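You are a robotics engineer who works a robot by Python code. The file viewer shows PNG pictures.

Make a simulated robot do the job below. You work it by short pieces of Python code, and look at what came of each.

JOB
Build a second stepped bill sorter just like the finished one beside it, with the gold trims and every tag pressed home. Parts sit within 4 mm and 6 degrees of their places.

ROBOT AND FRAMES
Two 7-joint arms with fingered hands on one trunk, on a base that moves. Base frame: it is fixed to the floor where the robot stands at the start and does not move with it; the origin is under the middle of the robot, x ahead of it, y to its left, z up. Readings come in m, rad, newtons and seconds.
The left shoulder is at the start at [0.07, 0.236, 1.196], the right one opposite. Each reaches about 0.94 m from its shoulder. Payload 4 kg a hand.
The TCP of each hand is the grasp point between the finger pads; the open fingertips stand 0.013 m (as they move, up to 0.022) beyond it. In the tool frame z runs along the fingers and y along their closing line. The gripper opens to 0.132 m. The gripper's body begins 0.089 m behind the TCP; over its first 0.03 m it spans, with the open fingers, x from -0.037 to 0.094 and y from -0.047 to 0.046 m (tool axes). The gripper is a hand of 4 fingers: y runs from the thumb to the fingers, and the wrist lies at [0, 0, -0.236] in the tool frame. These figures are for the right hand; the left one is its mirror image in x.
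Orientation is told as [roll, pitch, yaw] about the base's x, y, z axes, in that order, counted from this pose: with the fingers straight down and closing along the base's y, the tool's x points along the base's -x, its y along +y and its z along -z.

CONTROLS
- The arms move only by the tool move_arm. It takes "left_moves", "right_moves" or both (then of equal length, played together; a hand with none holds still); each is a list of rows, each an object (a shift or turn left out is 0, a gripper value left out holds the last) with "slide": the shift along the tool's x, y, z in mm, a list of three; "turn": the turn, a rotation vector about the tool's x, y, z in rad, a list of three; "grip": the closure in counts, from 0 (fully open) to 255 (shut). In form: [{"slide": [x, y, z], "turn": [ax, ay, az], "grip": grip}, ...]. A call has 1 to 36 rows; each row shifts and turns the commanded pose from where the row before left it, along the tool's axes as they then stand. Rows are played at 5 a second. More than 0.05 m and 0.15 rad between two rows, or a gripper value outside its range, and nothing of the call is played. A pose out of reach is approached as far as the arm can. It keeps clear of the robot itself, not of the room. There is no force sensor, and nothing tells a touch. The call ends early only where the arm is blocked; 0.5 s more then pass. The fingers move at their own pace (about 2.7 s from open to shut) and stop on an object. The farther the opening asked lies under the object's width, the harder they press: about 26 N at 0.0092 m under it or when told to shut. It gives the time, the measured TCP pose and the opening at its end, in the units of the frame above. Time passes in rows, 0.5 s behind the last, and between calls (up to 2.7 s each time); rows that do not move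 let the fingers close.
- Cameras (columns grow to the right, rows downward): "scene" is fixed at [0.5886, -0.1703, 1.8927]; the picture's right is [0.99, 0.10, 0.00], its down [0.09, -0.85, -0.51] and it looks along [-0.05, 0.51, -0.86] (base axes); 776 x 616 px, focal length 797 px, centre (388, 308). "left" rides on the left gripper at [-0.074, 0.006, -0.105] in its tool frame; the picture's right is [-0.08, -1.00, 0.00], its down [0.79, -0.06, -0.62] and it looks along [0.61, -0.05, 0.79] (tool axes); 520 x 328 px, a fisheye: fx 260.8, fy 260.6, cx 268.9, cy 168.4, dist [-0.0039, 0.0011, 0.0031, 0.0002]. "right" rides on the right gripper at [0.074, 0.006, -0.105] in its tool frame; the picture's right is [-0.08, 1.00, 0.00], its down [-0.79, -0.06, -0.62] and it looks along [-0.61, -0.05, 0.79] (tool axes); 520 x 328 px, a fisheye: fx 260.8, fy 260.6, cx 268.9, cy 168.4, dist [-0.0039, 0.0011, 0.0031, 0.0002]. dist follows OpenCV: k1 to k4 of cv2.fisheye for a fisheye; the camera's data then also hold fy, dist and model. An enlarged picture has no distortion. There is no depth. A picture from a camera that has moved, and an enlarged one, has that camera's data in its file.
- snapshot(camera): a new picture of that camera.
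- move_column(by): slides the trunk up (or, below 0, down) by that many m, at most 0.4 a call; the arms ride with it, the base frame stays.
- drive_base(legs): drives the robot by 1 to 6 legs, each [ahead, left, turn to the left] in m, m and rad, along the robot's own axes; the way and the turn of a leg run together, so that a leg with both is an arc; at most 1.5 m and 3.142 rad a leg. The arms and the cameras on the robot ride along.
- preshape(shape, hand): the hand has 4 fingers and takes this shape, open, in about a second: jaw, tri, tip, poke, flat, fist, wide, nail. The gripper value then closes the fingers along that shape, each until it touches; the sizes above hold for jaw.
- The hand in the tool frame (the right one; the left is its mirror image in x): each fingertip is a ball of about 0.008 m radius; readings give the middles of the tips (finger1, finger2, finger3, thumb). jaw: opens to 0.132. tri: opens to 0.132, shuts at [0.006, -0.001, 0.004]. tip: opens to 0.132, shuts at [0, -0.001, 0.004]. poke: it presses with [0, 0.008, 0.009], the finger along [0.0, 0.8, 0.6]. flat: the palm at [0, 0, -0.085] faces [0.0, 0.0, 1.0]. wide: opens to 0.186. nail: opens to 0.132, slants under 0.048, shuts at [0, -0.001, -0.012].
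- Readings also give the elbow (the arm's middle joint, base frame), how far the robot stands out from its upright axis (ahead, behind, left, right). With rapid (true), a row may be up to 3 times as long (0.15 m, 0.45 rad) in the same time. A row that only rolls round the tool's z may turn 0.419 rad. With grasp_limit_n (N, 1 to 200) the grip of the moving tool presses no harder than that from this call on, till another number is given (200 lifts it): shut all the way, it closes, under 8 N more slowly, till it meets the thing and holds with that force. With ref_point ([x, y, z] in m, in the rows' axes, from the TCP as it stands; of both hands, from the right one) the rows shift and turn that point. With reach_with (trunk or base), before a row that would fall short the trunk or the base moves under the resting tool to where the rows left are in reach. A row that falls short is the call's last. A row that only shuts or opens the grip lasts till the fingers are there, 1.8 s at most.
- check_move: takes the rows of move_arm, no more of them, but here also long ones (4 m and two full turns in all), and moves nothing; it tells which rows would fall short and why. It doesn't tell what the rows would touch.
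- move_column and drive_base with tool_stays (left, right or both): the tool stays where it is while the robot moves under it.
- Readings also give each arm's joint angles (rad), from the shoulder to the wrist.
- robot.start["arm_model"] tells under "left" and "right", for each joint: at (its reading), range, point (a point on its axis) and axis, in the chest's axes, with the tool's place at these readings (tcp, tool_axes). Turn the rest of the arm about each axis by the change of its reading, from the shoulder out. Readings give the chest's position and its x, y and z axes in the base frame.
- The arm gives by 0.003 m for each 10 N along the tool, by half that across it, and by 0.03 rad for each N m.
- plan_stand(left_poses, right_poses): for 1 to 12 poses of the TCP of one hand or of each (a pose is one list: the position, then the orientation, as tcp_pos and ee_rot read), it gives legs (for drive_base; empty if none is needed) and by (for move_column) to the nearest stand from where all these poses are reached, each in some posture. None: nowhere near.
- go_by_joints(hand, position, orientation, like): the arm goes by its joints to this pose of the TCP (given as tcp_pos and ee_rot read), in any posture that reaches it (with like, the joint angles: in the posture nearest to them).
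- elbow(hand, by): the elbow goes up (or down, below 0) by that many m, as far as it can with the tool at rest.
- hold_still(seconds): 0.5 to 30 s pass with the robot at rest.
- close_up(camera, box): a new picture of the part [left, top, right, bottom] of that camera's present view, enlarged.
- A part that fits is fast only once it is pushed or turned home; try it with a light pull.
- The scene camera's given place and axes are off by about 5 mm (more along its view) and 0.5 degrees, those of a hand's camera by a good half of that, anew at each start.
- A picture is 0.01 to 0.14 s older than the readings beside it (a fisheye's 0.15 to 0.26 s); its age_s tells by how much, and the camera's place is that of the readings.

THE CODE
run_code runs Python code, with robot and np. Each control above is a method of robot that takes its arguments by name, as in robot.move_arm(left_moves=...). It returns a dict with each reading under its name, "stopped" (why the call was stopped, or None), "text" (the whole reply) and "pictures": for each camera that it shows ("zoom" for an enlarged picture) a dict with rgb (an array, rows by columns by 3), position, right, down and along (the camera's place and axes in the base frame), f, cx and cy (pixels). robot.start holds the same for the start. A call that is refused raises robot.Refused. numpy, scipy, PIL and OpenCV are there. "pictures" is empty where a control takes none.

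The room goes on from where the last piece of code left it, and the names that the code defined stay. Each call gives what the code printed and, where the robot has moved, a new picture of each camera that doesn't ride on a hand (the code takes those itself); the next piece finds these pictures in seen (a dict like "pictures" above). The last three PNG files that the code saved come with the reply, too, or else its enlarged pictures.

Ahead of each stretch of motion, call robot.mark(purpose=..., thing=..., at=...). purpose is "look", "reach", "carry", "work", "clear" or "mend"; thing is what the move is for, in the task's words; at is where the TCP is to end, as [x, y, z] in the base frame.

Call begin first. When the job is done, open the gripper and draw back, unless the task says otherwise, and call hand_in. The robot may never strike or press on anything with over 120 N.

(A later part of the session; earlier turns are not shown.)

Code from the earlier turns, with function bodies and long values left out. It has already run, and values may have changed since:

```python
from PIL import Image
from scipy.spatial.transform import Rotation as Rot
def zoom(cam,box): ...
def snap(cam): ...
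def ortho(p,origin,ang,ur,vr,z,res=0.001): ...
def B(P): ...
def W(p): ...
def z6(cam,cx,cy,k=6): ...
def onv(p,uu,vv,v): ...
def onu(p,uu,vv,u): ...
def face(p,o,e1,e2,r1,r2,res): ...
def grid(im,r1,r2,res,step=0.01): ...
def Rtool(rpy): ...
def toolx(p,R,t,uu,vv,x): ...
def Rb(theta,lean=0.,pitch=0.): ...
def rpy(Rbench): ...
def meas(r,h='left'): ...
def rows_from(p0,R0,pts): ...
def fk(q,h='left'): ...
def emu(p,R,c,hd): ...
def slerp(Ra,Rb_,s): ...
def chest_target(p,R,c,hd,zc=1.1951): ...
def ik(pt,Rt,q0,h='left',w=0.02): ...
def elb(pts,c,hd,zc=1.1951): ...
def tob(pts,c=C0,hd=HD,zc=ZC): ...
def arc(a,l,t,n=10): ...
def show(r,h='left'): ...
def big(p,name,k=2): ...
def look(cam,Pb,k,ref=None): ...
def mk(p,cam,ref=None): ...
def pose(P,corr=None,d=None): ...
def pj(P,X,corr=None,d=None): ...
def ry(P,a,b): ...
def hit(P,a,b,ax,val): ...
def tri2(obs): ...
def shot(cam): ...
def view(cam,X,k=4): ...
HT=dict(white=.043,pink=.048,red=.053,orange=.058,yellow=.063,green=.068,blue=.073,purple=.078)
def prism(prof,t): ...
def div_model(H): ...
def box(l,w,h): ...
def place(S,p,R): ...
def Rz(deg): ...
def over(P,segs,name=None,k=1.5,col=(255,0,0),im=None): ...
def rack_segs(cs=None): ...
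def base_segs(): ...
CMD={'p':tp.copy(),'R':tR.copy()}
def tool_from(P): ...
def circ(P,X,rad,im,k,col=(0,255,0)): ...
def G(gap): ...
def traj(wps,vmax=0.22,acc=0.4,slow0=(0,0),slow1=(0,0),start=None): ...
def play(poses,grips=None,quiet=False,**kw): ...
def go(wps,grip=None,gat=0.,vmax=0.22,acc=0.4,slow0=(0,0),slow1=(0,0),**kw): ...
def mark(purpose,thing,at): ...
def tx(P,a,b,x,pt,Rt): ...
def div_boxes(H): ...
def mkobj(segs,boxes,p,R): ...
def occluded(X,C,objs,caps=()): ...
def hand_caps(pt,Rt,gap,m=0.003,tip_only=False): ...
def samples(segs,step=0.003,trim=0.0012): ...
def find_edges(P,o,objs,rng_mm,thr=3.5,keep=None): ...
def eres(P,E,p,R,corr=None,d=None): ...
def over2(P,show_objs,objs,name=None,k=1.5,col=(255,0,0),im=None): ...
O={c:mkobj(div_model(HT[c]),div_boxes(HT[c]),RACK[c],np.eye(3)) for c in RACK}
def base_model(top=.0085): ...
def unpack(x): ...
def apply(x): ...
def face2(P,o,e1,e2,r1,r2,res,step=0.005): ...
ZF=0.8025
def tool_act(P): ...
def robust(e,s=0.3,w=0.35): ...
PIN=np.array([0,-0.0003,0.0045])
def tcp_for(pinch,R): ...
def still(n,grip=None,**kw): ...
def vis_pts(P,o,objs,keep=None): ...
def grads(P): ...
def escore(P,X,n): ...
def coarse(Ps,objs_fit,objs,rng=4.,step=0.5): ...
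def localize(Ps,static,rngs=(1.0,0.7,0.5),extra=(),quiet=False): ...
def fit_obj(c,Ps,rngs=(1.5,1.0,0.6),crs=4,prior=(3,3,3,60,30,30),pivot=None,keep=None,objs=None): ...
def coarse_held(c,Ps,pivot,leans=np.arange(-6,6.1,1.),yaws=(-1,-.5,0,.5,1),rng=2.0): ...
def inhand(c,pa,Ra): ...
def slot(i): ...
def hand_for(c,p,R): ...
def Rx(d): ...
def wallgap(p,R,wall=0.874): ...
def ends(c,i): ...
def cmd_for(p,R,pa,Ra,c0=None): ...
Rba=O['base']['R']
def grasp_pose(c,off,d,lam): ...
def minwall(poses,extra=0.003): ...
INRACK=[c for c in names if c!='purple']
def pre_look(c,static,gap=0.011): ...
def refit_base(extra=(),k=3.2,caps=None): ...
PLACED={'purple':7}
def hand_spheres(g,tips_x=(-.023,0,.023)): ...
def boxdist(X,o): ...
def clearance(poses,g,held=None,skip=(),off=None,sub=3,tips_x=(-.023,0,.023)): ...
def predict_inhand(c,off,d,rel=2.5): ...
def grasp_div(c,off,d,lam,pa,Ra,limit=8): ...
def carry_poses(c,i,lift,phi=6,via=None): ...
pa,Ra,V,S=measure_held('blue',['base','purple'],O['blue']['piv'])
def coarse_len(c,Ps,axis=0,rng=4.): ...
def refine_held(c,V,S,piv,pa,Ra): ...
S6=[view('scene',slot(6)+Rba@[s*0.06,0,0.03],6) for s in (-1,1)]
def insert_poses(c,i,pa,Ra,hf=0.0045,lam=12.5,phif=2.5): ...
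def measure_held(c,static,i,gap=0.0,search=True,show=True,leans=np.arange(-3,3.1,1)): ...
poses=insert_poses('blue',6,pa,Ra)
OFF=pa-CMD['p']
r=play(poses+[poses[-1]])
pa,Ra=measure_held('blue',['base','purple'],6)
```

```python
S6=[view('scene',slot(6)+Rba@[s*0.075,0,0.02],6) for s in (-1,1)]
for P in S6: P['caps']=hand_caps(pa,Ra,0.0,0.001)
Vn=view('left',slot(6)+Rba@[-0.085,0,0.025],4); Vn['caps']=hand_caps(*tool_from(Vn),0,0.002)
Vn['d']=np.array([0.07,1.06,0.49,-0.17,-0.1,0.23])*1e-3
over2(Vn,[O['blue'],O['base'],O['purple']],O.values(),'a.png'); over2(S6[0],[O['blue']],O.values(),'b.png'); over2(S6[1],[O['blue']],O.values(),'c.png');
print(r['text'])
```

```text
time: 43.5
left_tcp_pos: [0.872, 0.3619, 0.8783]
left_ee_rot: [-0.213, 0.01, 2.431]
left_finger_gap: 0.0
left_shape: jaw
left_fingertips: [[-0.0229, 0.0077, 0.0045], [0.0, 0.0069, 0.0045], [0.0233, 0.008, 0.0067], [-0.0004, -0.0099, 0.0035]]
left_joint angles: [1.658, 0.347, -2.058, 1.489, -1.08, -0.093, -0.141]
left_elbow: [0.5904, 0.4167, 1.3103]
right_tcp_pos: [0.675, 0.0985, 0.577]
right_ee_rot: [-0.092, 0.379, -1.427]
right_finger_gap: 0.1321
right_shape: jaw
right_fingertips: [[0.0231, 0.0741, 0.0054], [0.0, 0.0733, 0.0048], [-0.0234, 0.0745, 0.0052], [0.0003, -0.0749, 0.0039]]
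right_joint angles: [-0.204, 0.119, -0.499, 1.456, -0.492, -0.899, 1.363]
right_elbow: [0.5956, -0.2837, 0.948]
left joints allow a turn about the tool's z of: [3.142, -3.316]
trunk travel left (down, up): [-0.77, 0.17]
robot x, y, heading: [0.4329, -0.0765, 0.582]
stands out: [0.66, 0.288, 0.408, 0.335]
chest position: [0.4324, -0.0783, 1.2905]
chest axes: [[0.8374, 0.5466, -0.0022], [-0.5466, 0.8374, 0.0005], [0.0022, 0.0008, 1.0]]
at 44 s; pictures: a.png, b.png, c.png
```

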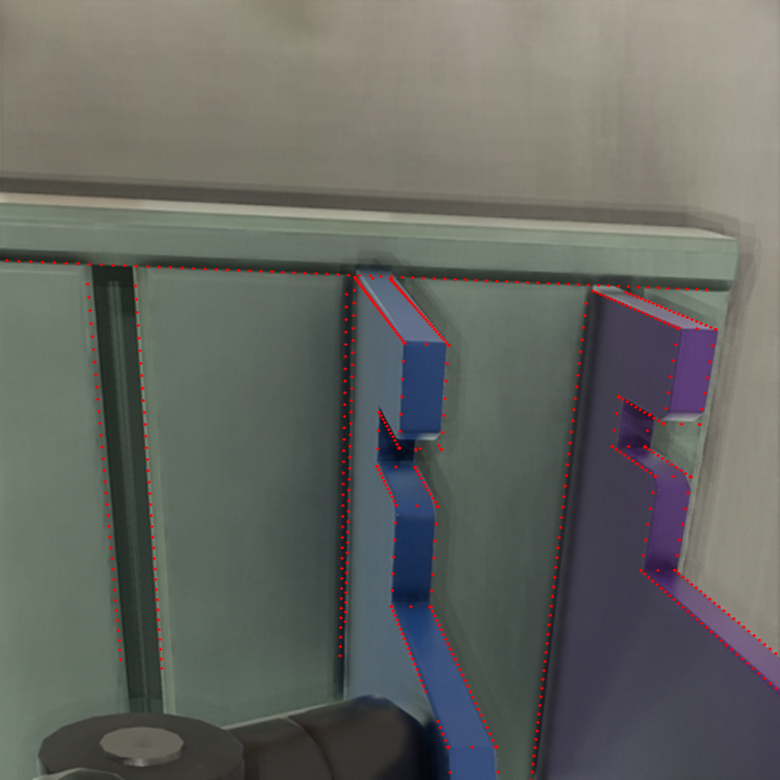

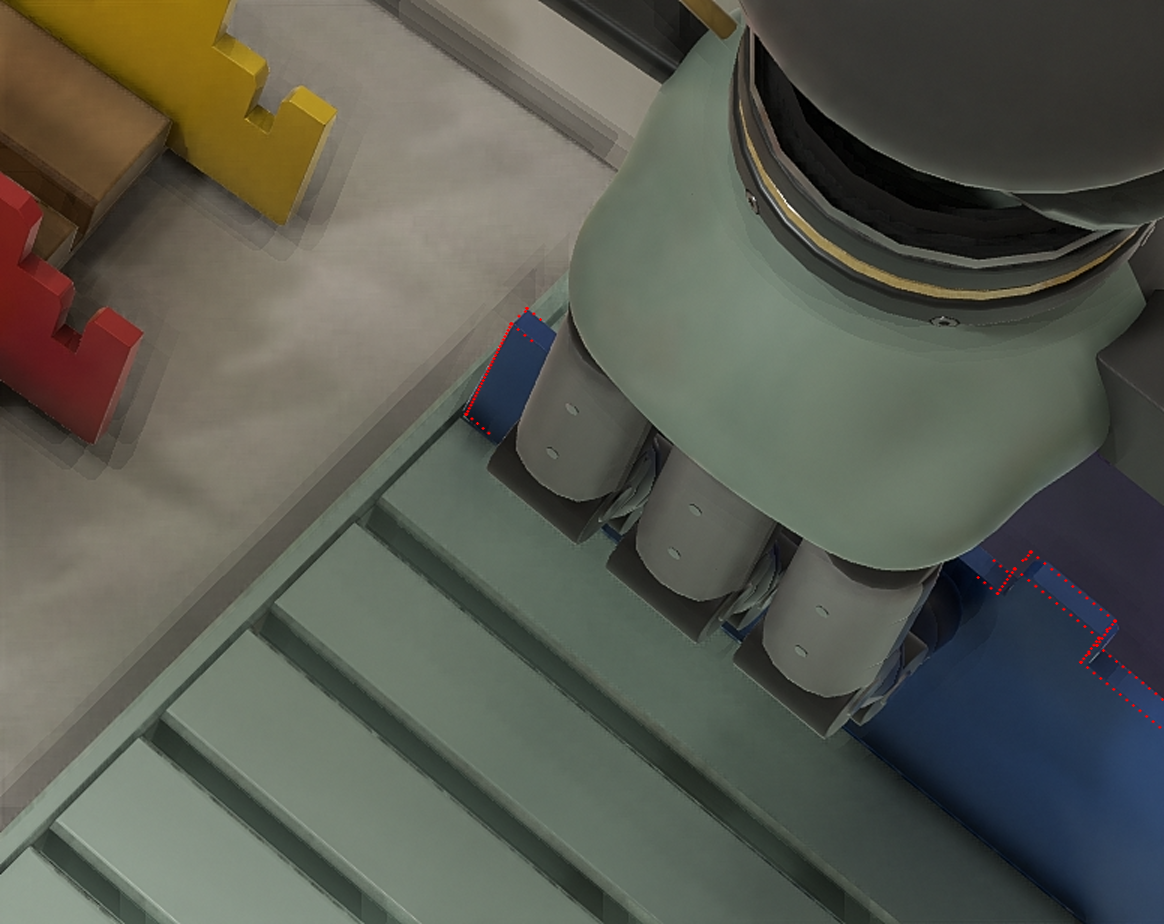

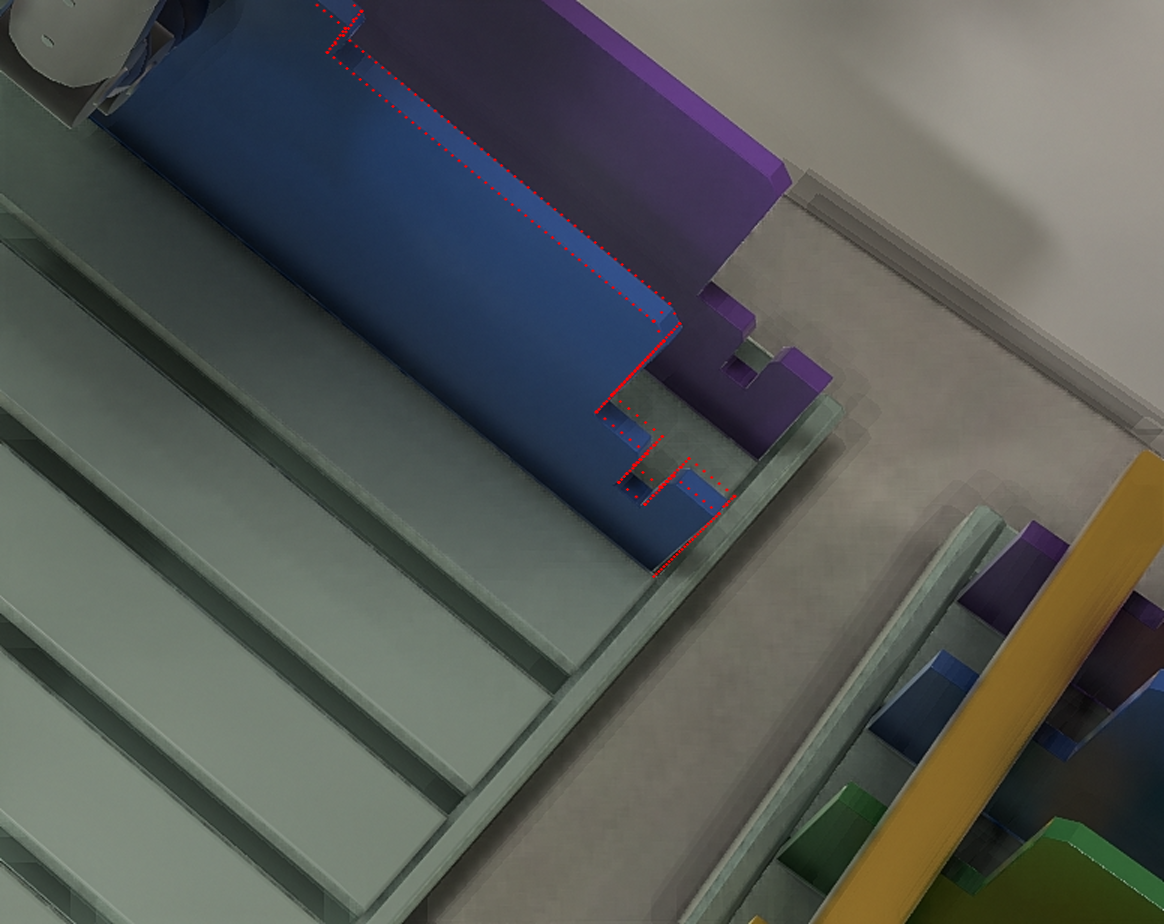

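```python
o=O['blue']; c0=o['p']+o['R']@[-.095,0,0]; R=o['R']@Rot.from_euler('y',0.9,degrees=True).as_matrix(); o['p']=c0-R@[-.095,0,0]; o['R']=R
Vf=view('left',CMD['p']+CMD['R']@[0.012,0,0.0],2.2); Vf['caps']=Vn['caps']
Vn2=view('left',slot(6)+Rba@[-0.085,0,0.025],4); Vn2['caps']=Vn['caps']; Vf['d']=Vn['d']; Vn2['d']=Vn['d']
pa,Ra=localize([Vn,Vf],['base','purple'])
fit_obj('blue',[Vn,Vf]+S6,rngs=(1.0,0.7,0.5),crs=0,pivot=(-.095,0,0)); inhand('blue',pa,Ra); ends('blue',6)
over2(Vn,[O['blue'],O['base'],O['purple']],O.values(),'a.png'); over2(S6[1],[O['blue'],O['base']],O.values(),'c.png');
im=face2(Vn,slot(6)+[0,0,0.011],Rba[:,0],Rba[:,1],(-.105,-.08),(-.035,.01),0.00006); im.save('b.png')
```

```text
localize q 1.70 d [-0.01  1.14  0.35 -0.26 -0.12 -0.09] n 257 med 0.14 act-cmd mm [ 3.34 -0.42  4.36] deg [-0.21 -0.26 -0.12]
fit blue [0.537  0.8046 0.8077] rot deg xyz [ 2.88  2.59 -4.04] [(55, 0.05), (156, 0.12), (32, 0.09), (61, 0.12)]
pinch in part [-39.8  -1.5  66.9] rel rot [-9.    3.97  1.17]
  end -1 in slot frame mm [-1.23  0.33  9.5 ]
  end 1 in slot frame mm [-1.45  0.75  0.91]
at 44 s; pictures: a.png, c.png, b.png
```

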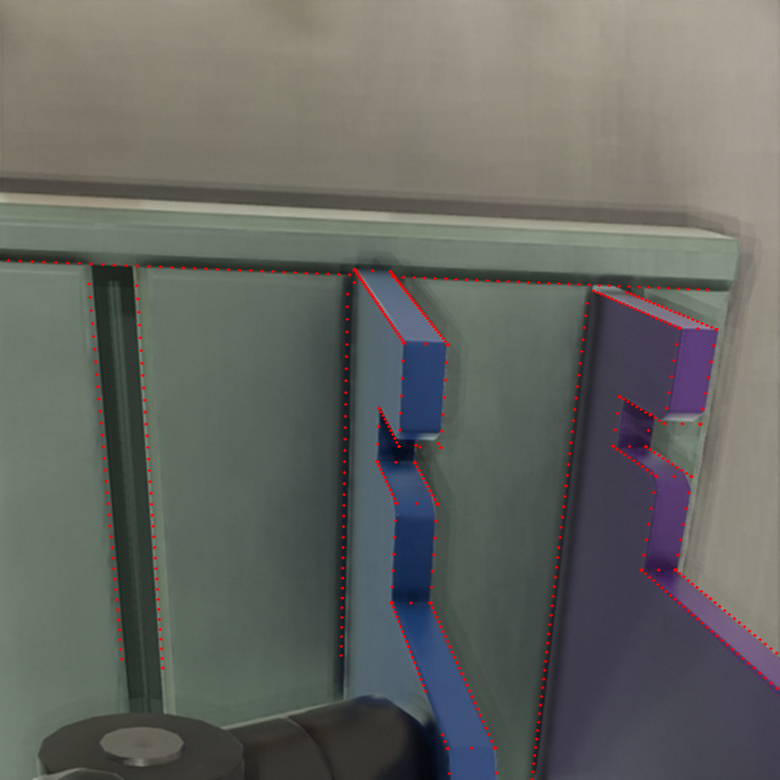

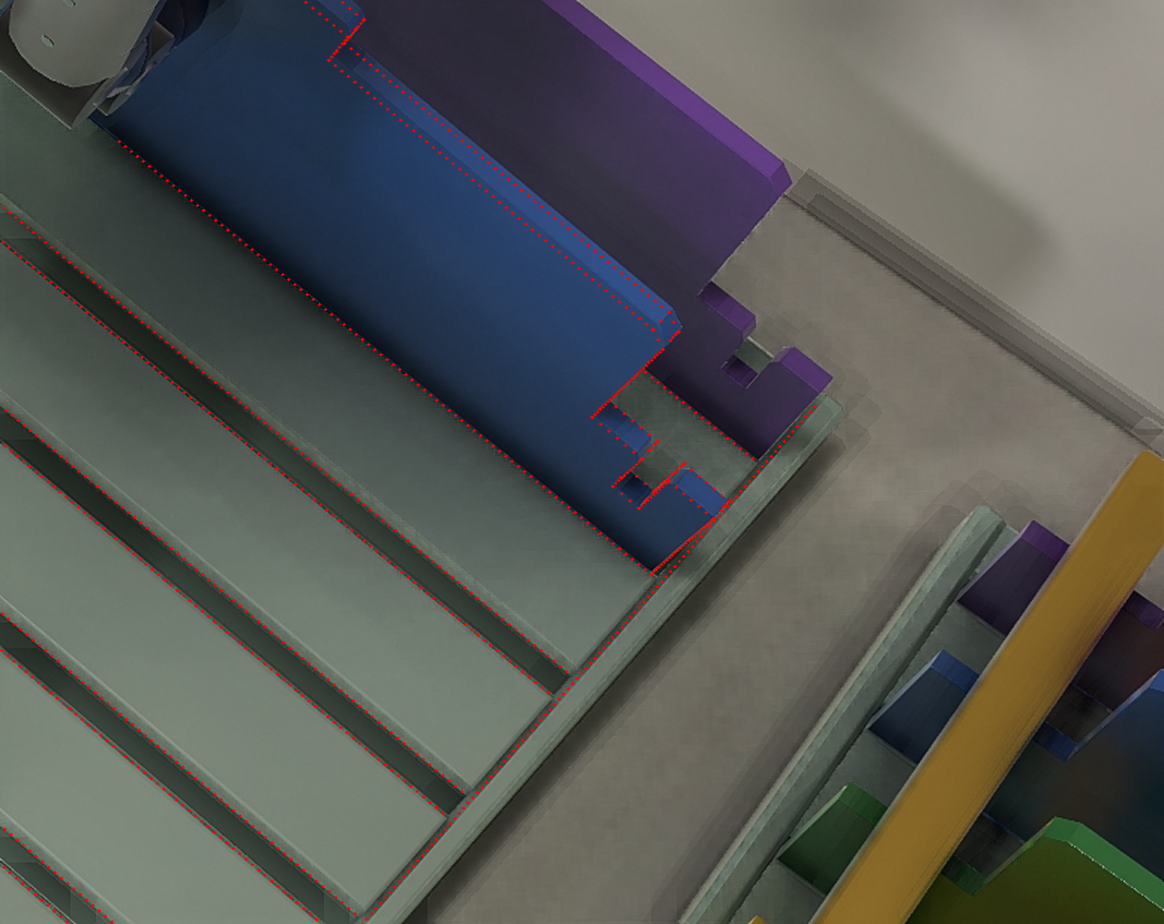

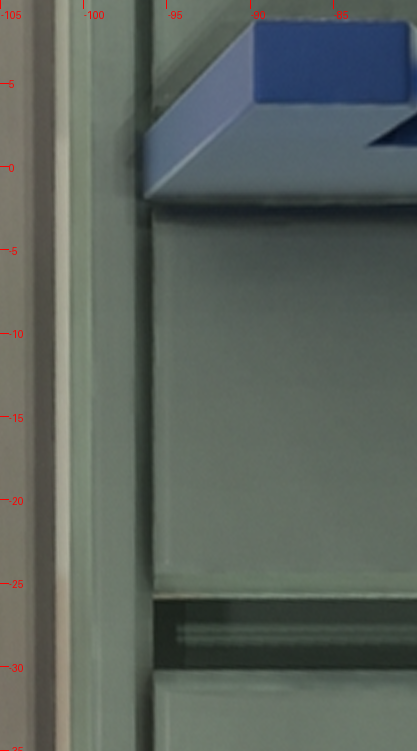

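```python
def Ry(d): return Rot.from_euler('y',d,degrees=True).as_matrix()
mark('mend','blue divider',CMD['p'])
p0_,R0c=CMD['p'].copy(),CMD['R'].copy(); eu=Rba[:,0]
a1=(p0_+[0,0,0.0025]+eu*0.001,R0c); a2=(p0_+[0,0,0.003]+eu*0.0022,R0c)
pv=slot(6)+Rba@[0.095,0,0.003]-[0.003,0,0.002]+eu*0.0022
Q=Rba@Ry(-1.2)@Rba.T; a3=(pv+Q@(a2[0]-pv),Q@R0c)
r=play([a1,a2,a2,((a2[0]+a3[0])/2,slerp(a2[1],a3[1],.5)),a3,a3])
OFF=np.array([0.003,0,0.003])
def check_seat(c,i,static,name='a.png'):
    Vn=view('left',slot(i)+O['base']['R']@[-0.085,0,0.025],4); Vf=view('left',CMD['p']+CMD['R']@[0.012,0,0.0],2.2)
    for P in (Vn,Vf): P['caps']=hand_caps(*tool_from(P),0,0.002)
    pa,Ra=localize([Vn,Vf],static); o=O[c]
    S6=[view('scene',slot(i)+O['base']['R']@[s*0.07,0,0.02],6) for s in (-1,1)]
    for P in S6: P['caps']=hand_caps(pa,Ra,0.0,0.001)
    objs=list(O.values()); best=(-1,); Rba=O['base']['R']
    o['p']=slot(i)+[0,0,0.005]; o['R']=Rba@Rx(2.5); L=[(P,)+vis_pts(P,o,objs,keep=lambda X:X[:,2]>0.011)[1:] for P in [Vn,Vf]+S6]
    for hl in np.arange(0,12.1,1):
        for hr in np.arange(0,12.1,1):
            for le in (0.5,1.5,2.5,3.5,4.5):
                R=Rba@Ry(np.degrees((hl-hr)/190))@Rx(le); T_=slot(i)+np.array([Rba@[du*1e-3,0,(hl+hr)/2e3] for du in (-1.2,-.6,0,.6,1.2)])
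                sc=sum(escore(P,(Xl@R.T)[None]+T_[:,None],n) for P,n,Xl in L if len(Xl))
                if sc.max()>best[0]: best=(sc.max(),T_[sc.argmax()],R)
    o['p'],o['R']=best[1:]
    fit_obj(c,[Vn,Vf]+S6,rngs=(0.8,0.5),crs=0,keep=lambda X:X[:,2]>0.011); ends(c,i)
    over2(Vn,[o,O['base']],O.values(),'a.png',k=1.2); over2(S6[1],[o],O.values(),'b.png',k=1)
    return pa,Ra
pa,Ra=check_seat('blue',6,['base','purple'])
```

```text
t 44.8 stop None tcp [0.4996 0.8003 0.8781] dev mm [ 2.4 -1.1  1.8] rot dev deg [-0.08  0.14 -0.15] gap 0.0 q [ 1.66  0.36 -2.05  1.5  -1.07 -0.1  -0.14]
localize q 1.73 d [ 1.99 -0.14 -1.19 -0.1   0.06 -0.3 ] n 259 med 0.15 act-cmd mm [2.38 0.07 4.15] deg [ 0.01  0.16 -0.23]
fit blue [0.537  0.8044 0.8073] rot deg xyz [ 2.14  2.57 -4.18] [(62, 0.07), (158, 0.13), (49, 0.09), (101, 0.09)]
  end -1 in slot frame mm [-1.26  0.41  9.04]
  end 1 in slot frame mm [-1.45  0.36  0.52]
at 45 s; pictures: scene, a.png, b.png
```

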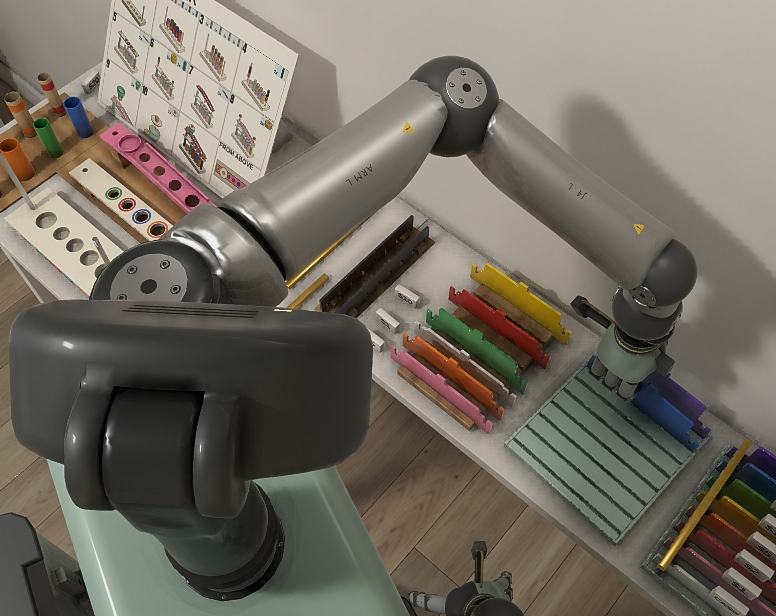

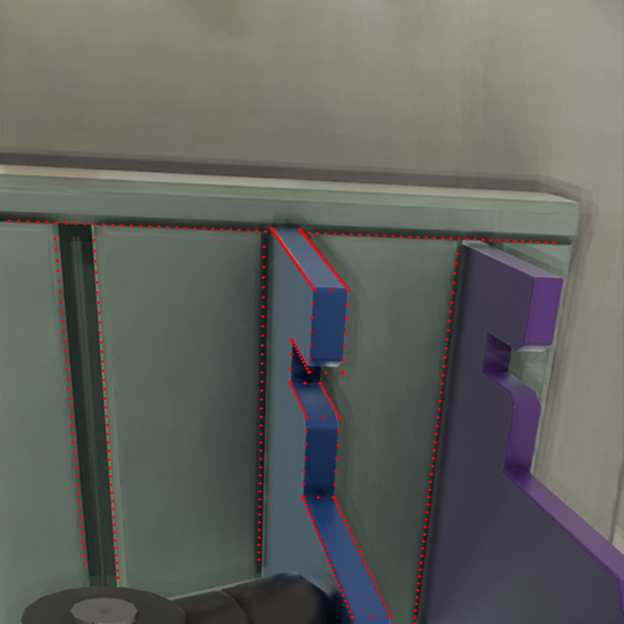

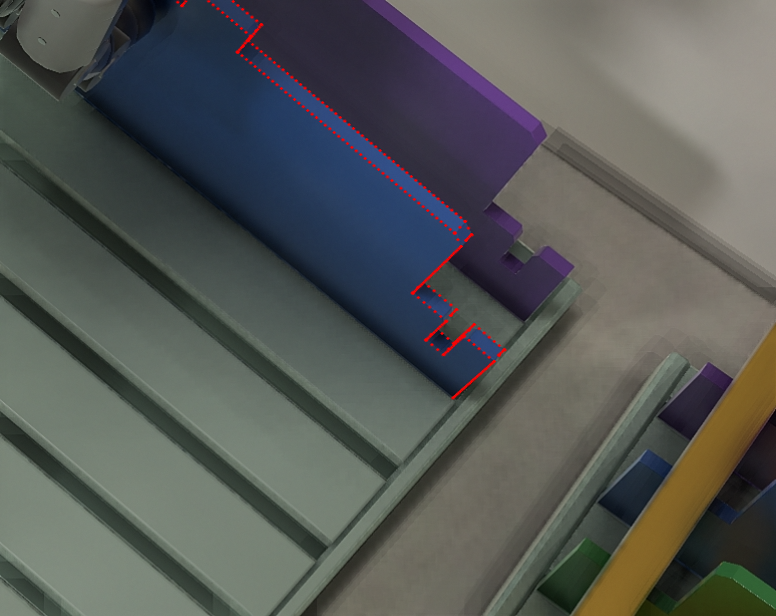

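```python
p0_,R0c=CMD['p'].copy(),CMD['R'].copy()
a1=(p0_+[0,0,0.003],R0c); a2=(p0_+[0,0,0.005]+eu*0.0005,R0c); a3=(p0_+[0,0,0.0052]+eu*0.002,R0c)
r=play([a1,a2,a3,a3]); OFF=np.array([0.002,0,0.002])
pa,Ra=check_seat('blue',6,['base','purple'])
```

```text
t 45.9 stop None tcp [0.4975 0.801  0.8801] dev mm [-1.7 -0.3 -1.4] rot dev deg [-0.19  0.15 -0.04] gap 0.0 q [ 1.66  0.36 -2.05  1.51 -1.08 -0.1  -0.14]
localize q 1.78 d [ 0.5   1.23 -1.61 -0.06 -0.58 -0.27] n 241 med 0.10 act-cmd mm [-0.93  0.47  1.8 ] deg [-0.15  0.06 -0.06]
fit blue [0.5371 0.8043 0.8102] rot deg xyz [ 1.83  1.37 -4.18] [(55, 0.1), (148, 0.14), (45, 0.11), (106, 0.08)]
  end -1 in slot frame mm [-1.26  0.24  9.93]
  end 1 in slot frame mm [-1.31  0.19  5.4 ]
at 46 s; pictures: scene, a.png, b.png
```

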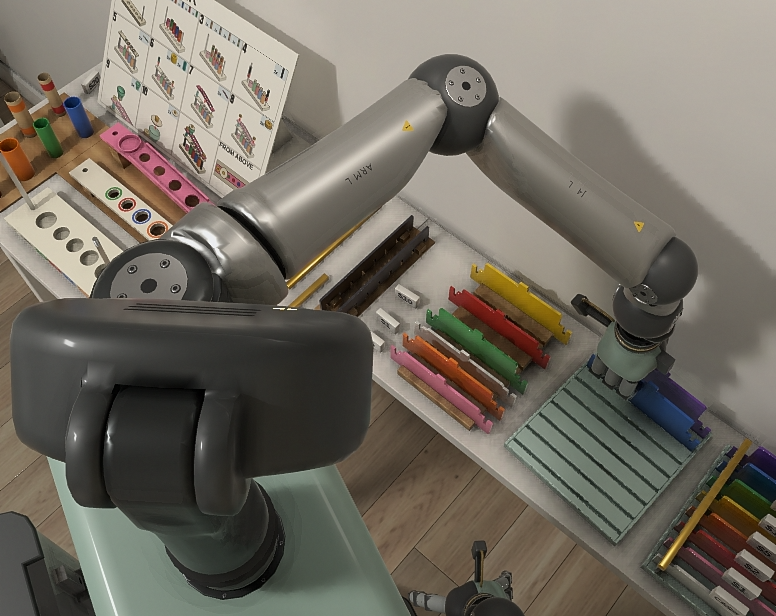

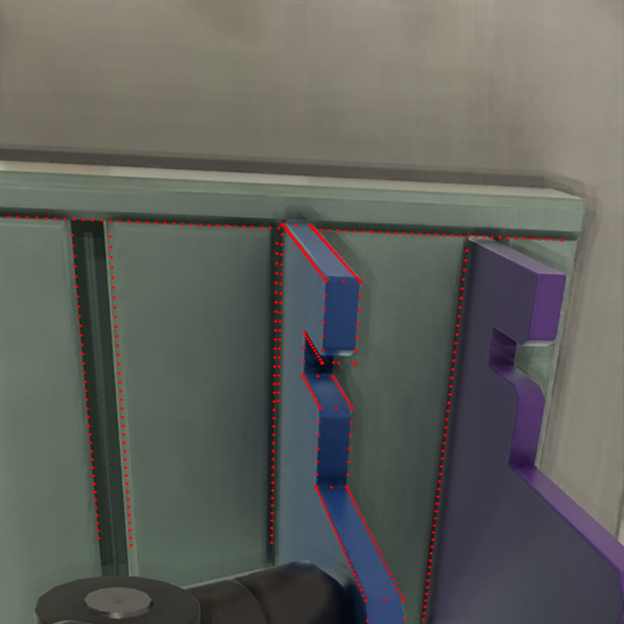

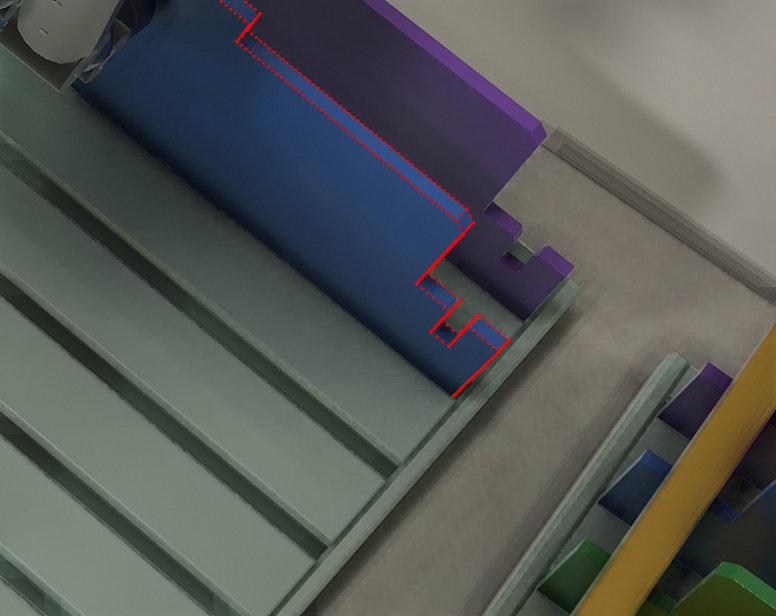

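```python
p0_,R0c=CMD['p'].copy(),CMD['R'].copy()
seq=[(0.0015,0.0015),(0.0032,0.002),(0.0036,0.001),(0.0030,-0.001),(0.0018,-0.003),(0.0005,-0.005),(0.0005,-0.005)]
r=play([(p0_+eu*a+[0,0,b],R0c) for a,b in seq]); OFF=np.array([0.002,0,0.002])
pa,Ra=check_seat('blue',6,['base','purple'])
```

```text
t 47.4 stop None tcp [0.4987 0.8014 0.8762] dev mm [-1.   0.1 -0.3] rot dev deg [-0.19  0.15 -0.04] gap 0.0 q [ 1.65  0.36 -2.05  1.49 -1.07 -0.1  -0.15]
localize q 2.09 d [ 2.55  1.66 -2.7  -0.35  0.22 -1.46] n 251 med 0.10 act-cmd mm [-0.63  2.37  3.82] deg [-0.18  0.27 -0.02]
fit blue [0.5381 0.804  0.8065] rot deg xyz [ 0.17  0.53 -4.39] [(62, 0.09), (111, 0.18), (42, 0.28), (109, 0.14)]
  end -1 in slot frame mm [-0.2   0.41  4.92]
  end 1 in slot frame mm [-0.21 -0.33  3.17]
at 47 s; pictures: scene, a.png, b.png
```

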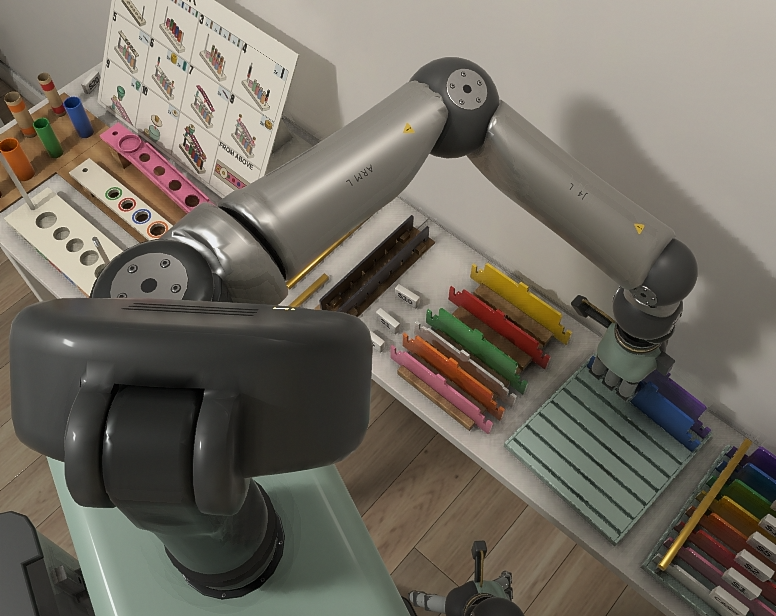

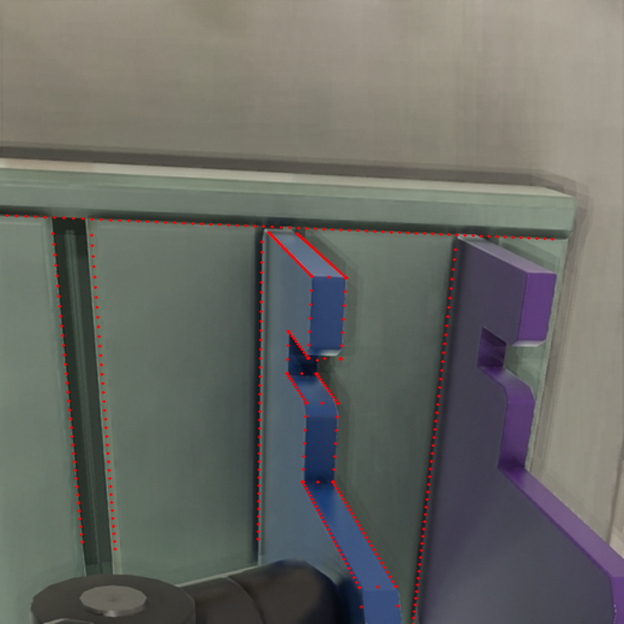

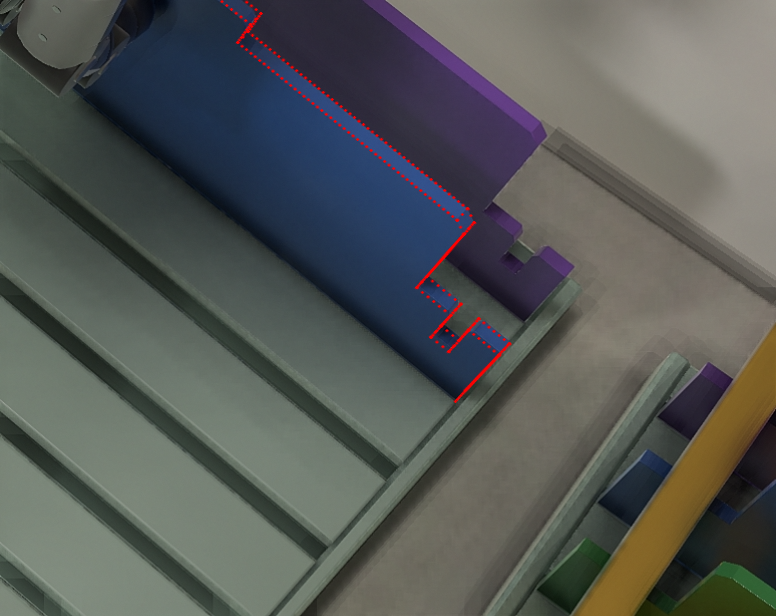

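```python
def release_and_next(c,i,nxt,off=-0.041,d=0.006,lam=2,zc=None,gap=0.0115):
    global OFF
    p0_,R0c=CMD['p'].copy(),CMD['R'].copy(); PLACED[c]=i; O[c]['p']=slot(i); O[c]['R']=O['base']['R'].copy()
    OFF=np.array([0.0,0.001,0.001])
    pg,Rg=grasp_pose(nxt,off,d,lam); pre=pg+[0,0,0.017]-OFF
    zc=zc or max(p0_[2]+0.024,pre[2]+0.016)
    poses,fr=traj([(np.r_[p0_[:2]+[0,-0.001],zc+0.004],R0c,0.012),(np.r_[pre[:2],zc],Rg,min(0.02,zc-pre[2]-0.002)),(pre,Rg)],vmax=0.22,slow0=(0.010,0.04),slow1=(0.006,0.04))
    print(len(poses),'clear',clearance(poses[2:],0.010))
    mark('clear',c+' divider',p0_); play([(p0_,R0c)]*2,[G(0.0085)]*2,quiet=True)
    mark('reach',nxt+' divider',pg)
    r=play(poses+[poses[-1]],[None]*3+[G(gap)]*(len(poses)-2))
    pa,Ra,V=pre_look(nxt,INRACK)
    S=refit_base([c],caps=hand_caps(pa,Ra,0.01))
    im=over2(V[0],[O[k] for k in INRACK],O.values(),k=1.2)
    for t_,rad in zip(pa+np.array(r['left_fingertips'])@Ra.T,[.008,.008,.008,.0095]): circ(V[0],t_,rad,im,1.2)
    Image.fromarray(im).save('a.png'); over2(S,[O[k] for k in PLACED],O.values(),'b.png',k=1)
    return pa,Ra
pa,Ra=release_and_next('blue',6,'green')
```

```text
11 clear {'green': np.float64(7.1)}
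t 51.6 stop None tcp [0.2618 0.7115 0.8837] dev mm [-0.1 -0.2 -1.2] rot dev deg [ 0.01  0.11 -0.12] gap 0.0123 q [ 1.78  1.01 -2.16  2.04 -1.15 -0.12 -0.22]
localize q 1.74 d [ 0.79  2.55 -0.69 -0.53 -0.37  0.6 ] n 571 med 0.10 act-cmd mm [0.35 0.8  0.96] deg [ 0.07  0.17 -0.09]
fit base [0.5333 0.7341 0.804 ] rot deg xyz [ 0.    0.   -4.17] [(442, 0.08)]
  base moved [ 0.02 -0.01  0.  ]
fit blue [0.538  0.804  0.8026] rot deg xyz [-0.41 -0.02 -4.16] [(216, 0.1)]
    blue in slot [-0.35 -0.01  0.08] [-0.41 -0.02  0.01]
at 52 s; pictures: scene, a.png, b.png
```

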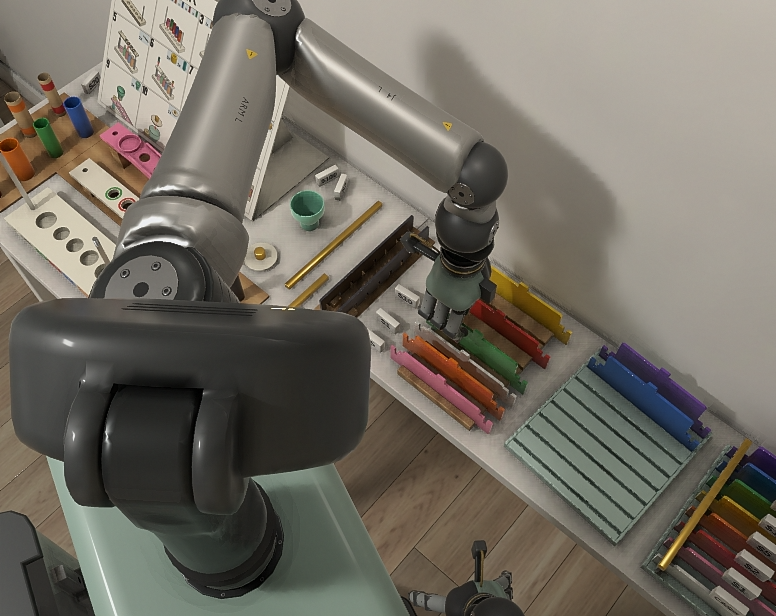

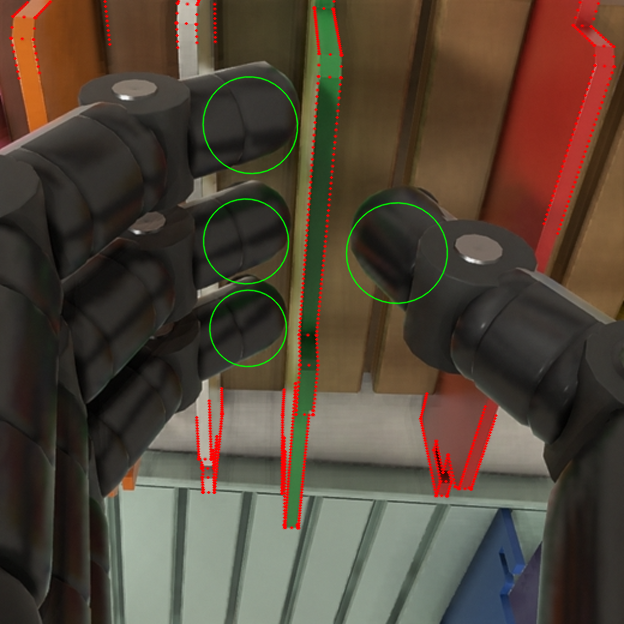

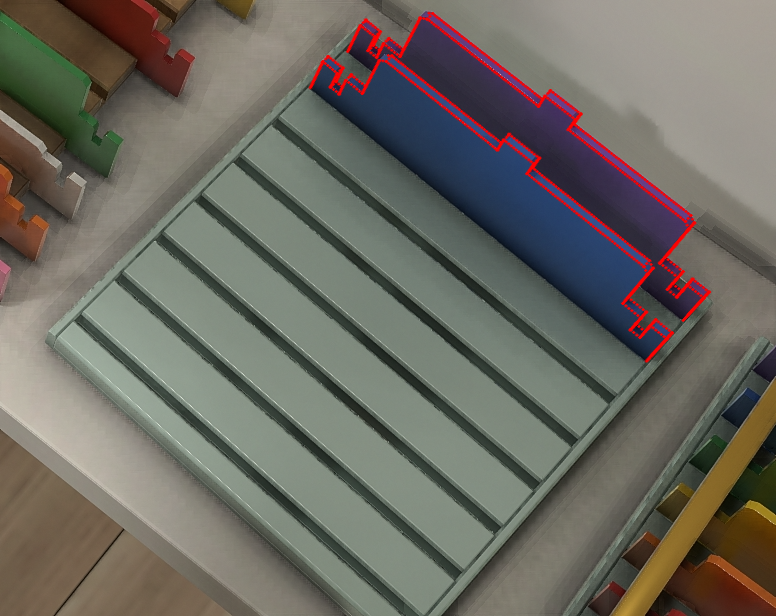

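```python
PITCH=1.8
def predict_inhand(c,off,d,rel=2.5):
    Rh=Rb(180); Rp=Rz(0.7)@Rx(rel)@Ry(0.3); O[c]['hR']=Rh.T@Rp; O[c]['hp']=PIN-O[c]['hR']@np.array([off+0.001,0,HT[c]-d]); O[c]['piv']=np.array([off,0,HT[c]-d])
def carry_poses(c,i,lift,phi=5.5,via=None):
    Rba=O['base']['R']
    ph,Rh=hand_for(c,slot(i)+Rba@[-0.0012,0,0.018],Rba@Ry(PITCH)@Rx(phi)); ph=ph-OFF
    p0=CMD['p']; z=p0[2]+lift
    top=np.array([ph[0],ph[1]-0.002,max(z,ph[2]+0.012)])
    vs=[(np.array([a,b,z+dz]),slerp(CMD['R'],Rh,f),bl) for a,b,dz,f,bl in (via or [])]
    wps=[(p0+[0,0,lift],CMD['R'],min(0.03,lift-0.014))]+vs+[(top,Rh,min(0.03,top[2]-ph[2]-0.003)),(ph,Rh)]
    return traj(wps,vmax=0.2,slow0=(0.010,0.035),slow1=(0.008,0.04))[0]
def insert_poses(c,i,pa,Ra,hf=0.0045,lam=11,phif=2.0):
    o=O[c]; Rba=O['base']['R']; sl=slot(i); pp=o['R'].T@(pa+Ra@PIN-o['p']); pp[1]=0
    phi0=Rot.from_matrix(Rba.T@o['R']).as_euler('xyz',degrees=True)[0]; A=[]
    for du,h,pi in [(-1.1,16.5,1),(-1.1,15.0,1),(-1.1,13,1),(-0.9,11,1),(0,9.8,1),(1.4,9.5,1)]:
        A.append(hand_for(c,sl+Rba@[du*1e-3,0,h*1e-3],Rba@Ry(PITCH*pi)@Rx(phi0)))
    lam0=Rot.from_matrix(Rba.T@A[-1][1]@Rb(180).T).as_euler('xyz',degrees=True)[0]
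    for du,h,pi,s in [(1.5,8.4,.6,.1),(1.2,7.0,.25,.35),(0.7,5.6,0,.7),(0.3,hf*1e3,0,1)]:
        Rp=Rba@Ry(PITCH*pi)@Rx(phi0+(phif-phi0)*s); p0=sl+Rba@[du*1e-3,0,h*1e-3]
        R=Rba@Ry(PITCH*pi)@Rx(phi0+(lam-lam0)*s)@o['hR'].T; A.append((tcp_for(p0+Rp@pp,R),R))
    print('insert clearance',clearance(A,0.0,skip=[c],off=np.zeros(3)),'open',clearance(A[-1:],0.0085,skip=[c],off=np.zeros(3)))
    p,R=A[-1]; o['hR']=R.T@Rp; o['hp']=R.T@(p0-p)
    return [cmd_for(p,R,pa,Ra) for p,R in A]
def measure_held(c,static,i,gap=0.0,leans=np.arange(-3,3.1,1)):
    o=O[c]; piv=o['piv']
    V=[view('left',X,k) for X,k in [(CMD['p']+CMD['R']@[0.012,0,0.0],2.2),(slot(i)+O['base']['R']@[-0.085,0,0.025],4)]]
    for P in V: P['caps']=hand_caps(*tool_from(P),gap,0.002)
    o['p']=CMD['p']+OFF+CMD['R']@o['hp']; o['R']=CMD['R']@o['hR']
    pa,Ra=localize(V,static)
    o['p']=pa+Ra@o['hp']; o['R']=Ra@o['hR']
    S6=[view('scene',slot(i)+O['base']['R']@[s*0.055,0,0.03],6) for s in (-1,1)]
    for P in S6: P['caps']=hand_caps(pa,Ra,gap,0.001)
    coarse_held(c,V+S6,piv,leans=leans,yaws=(-1,-.5,0,.5,1),rng=1.5)
    refine_held(c,V+[S6[0]],S6[1],piv,pa,Ra); ends(c,i)
    over2(V[1],[o]+[O[s] for s in static],O.values(),'a.png',k=1.2); over2(S6[0],[o],O.values(),'b.png',k=1); over2(S6[1],[o],O.values(),'c.png',k=1)
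    return pa,Ra
def pick_carry(c,i,pa,Ra,lift,via=None,off=-0.041,d=0.006,lam=2):
    global OFF
    grasp_div(c,off,d,lam,pa,Ra); OFF=np.array([0.002,0.001,0.002])
    poses=carry_poses(c,i,lift,via=via); cl=clearance(poses[2:],0.0,c,skip=['bars']); print(len(poses),cl)
    if any(v<2.5 for v in cl.values()): print('NOT MOVED'); return None,None
    mark('carry',c+' divider',poses[-1][0]-[0,0,0.013])
    play(poses+[poses[-1]]); INRACK.remove(c)
    return measure_held(c,['base']+list(PLACED)[-2:],i)
pa,Ra=pick_carry('green',5,pa,Ra,0.032,via=[(0.41,0.722,0,0.6,0.06)])
```

```text
grasp clearance {}
t 54.5 stop None tcp [0.2615 0.7114 0.8664] dev mm [-0.  -0.5 -1.6] rot dev deg [ 0.07  0.29 -0.09] gap 0.0016 q [ 1.74  1.   -2.16  2.01 -1.11 -0.14 -0.24]
11 {'held-base': np.float64(5.4)}
t 57.9 stop None tcp [0.4961 0.7711 0.8861] dev mm [ 1.3 -0.3  0.7] rot dev deg [ 0.17 -0.06  0.02] gap 0.001 q [ 1.66  0.32 -2.02  1.44 -1.18  0.08 -0.15]
localize q 1.76 d [ 1.1   0.65  0.69 -0.59 -1.09  0.03] n 369 med 0.19 act-cmd mm [3.16 1.26 0.84] deg [ 0.15 -0.03 -0.02]
du 0.25 fit green [0.5367 0.7769 0.8209] rot deg xyz [ 6.48  2.27 -4.74] [(139, 0.16), (41, 0.09), (60, 0.09), (113, 0.08)]
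du 0.0 fit green [0.5367 0.7768 0.821 ] rot deg xyz [ 6.47  2.29 -4.75] [(143, 0.17), (41, 0.07), (59, 0.1), (113, 0.08)]
pinch in part [-40.8  -0.1  59.6] rel rot [3.39 0.48 0.07]
  end -1 in slot frame mm [ 0.41  1.81 22.28]
  end 1 in slot frame mm [ 0.25 -0.11 14.69]
at 58 s; pictures: scene, a.png, b.png, c.png
```

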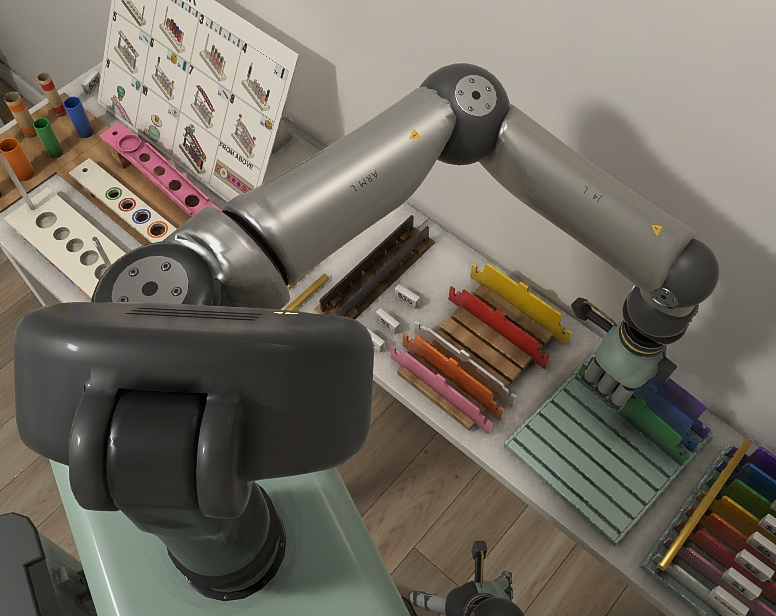

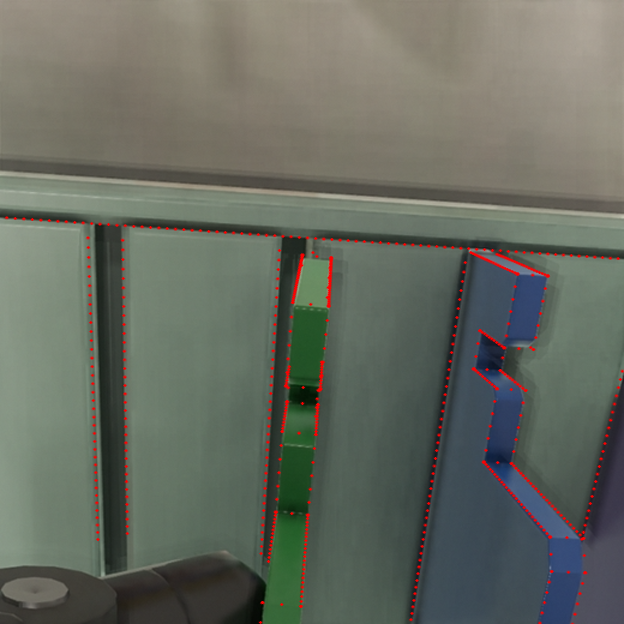

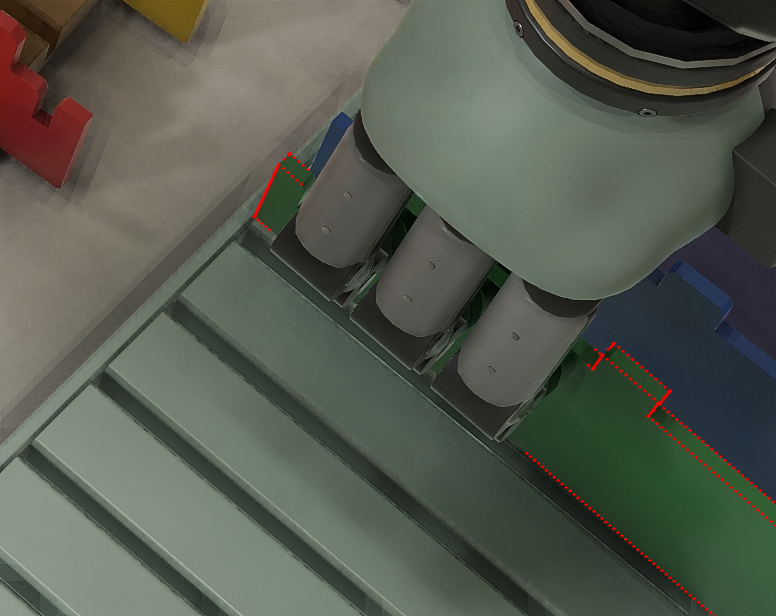

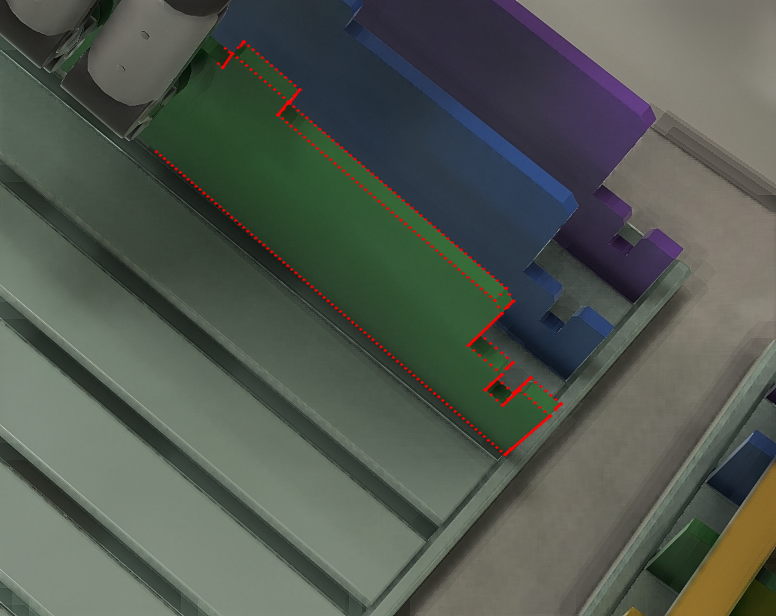

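```python
def do_insert(c,i,pa,Ra,**kw):
    global OFF
    d=HT[c]-(O[c]['R'].T@(pa+Ra@PIN-O[c]['p']))[2]
    kw.setdefault('hf',float(np.clip(0.0035+(d-0.006),0.003,0.006)))
    poses=insert_poses(c,i,pa,Ra,**kw); OFF=pa-CMD['p']
    mark('carry',c+' divider',poses[-1][0]+OFF)
    play(poses+[poses[-1]])
    return check_seat(c,i,['base']+list(PLACED)[-2:])
pa,Ra=do_insert('green',5,pa,Ra)
```

```text
insert clearance {'blue': np.float64(2.9)} open {'blue': np.float64(0.9)}
t 60.2 stop None tcp [0.4932 0.774  0.8723] dev mm [ 0.7 -0.5  0.8] rot dev deg [-0.14 -0.01 -0.17] gap 0.0009 q [ 1.65  0.38 -2.03  1.58 -1.11 -0.12 -0.08]
localize q 1.64 d [ 1.6  -0.06  1.46 -0.26 -0.18  0.1 ] n 293 med 0.16 act-cmd mm [1.22 0.33 0.25] deg [-0.12  0.02 -0.07]
fit green [0.5357 0.7765 0.8102] rot deg xyz [ 2.96 -0.53 -4.15] [(44, 0.16), (128, 0.25), (41, 0.12), (117, 0.16)]
  end -1 in slot frame mm [-0.68  0.4   6.85]
  end 1 in slot frame mm [-0.68  0.48  8.59]
at 60 s; pictures: scene, a.png, b.png
```

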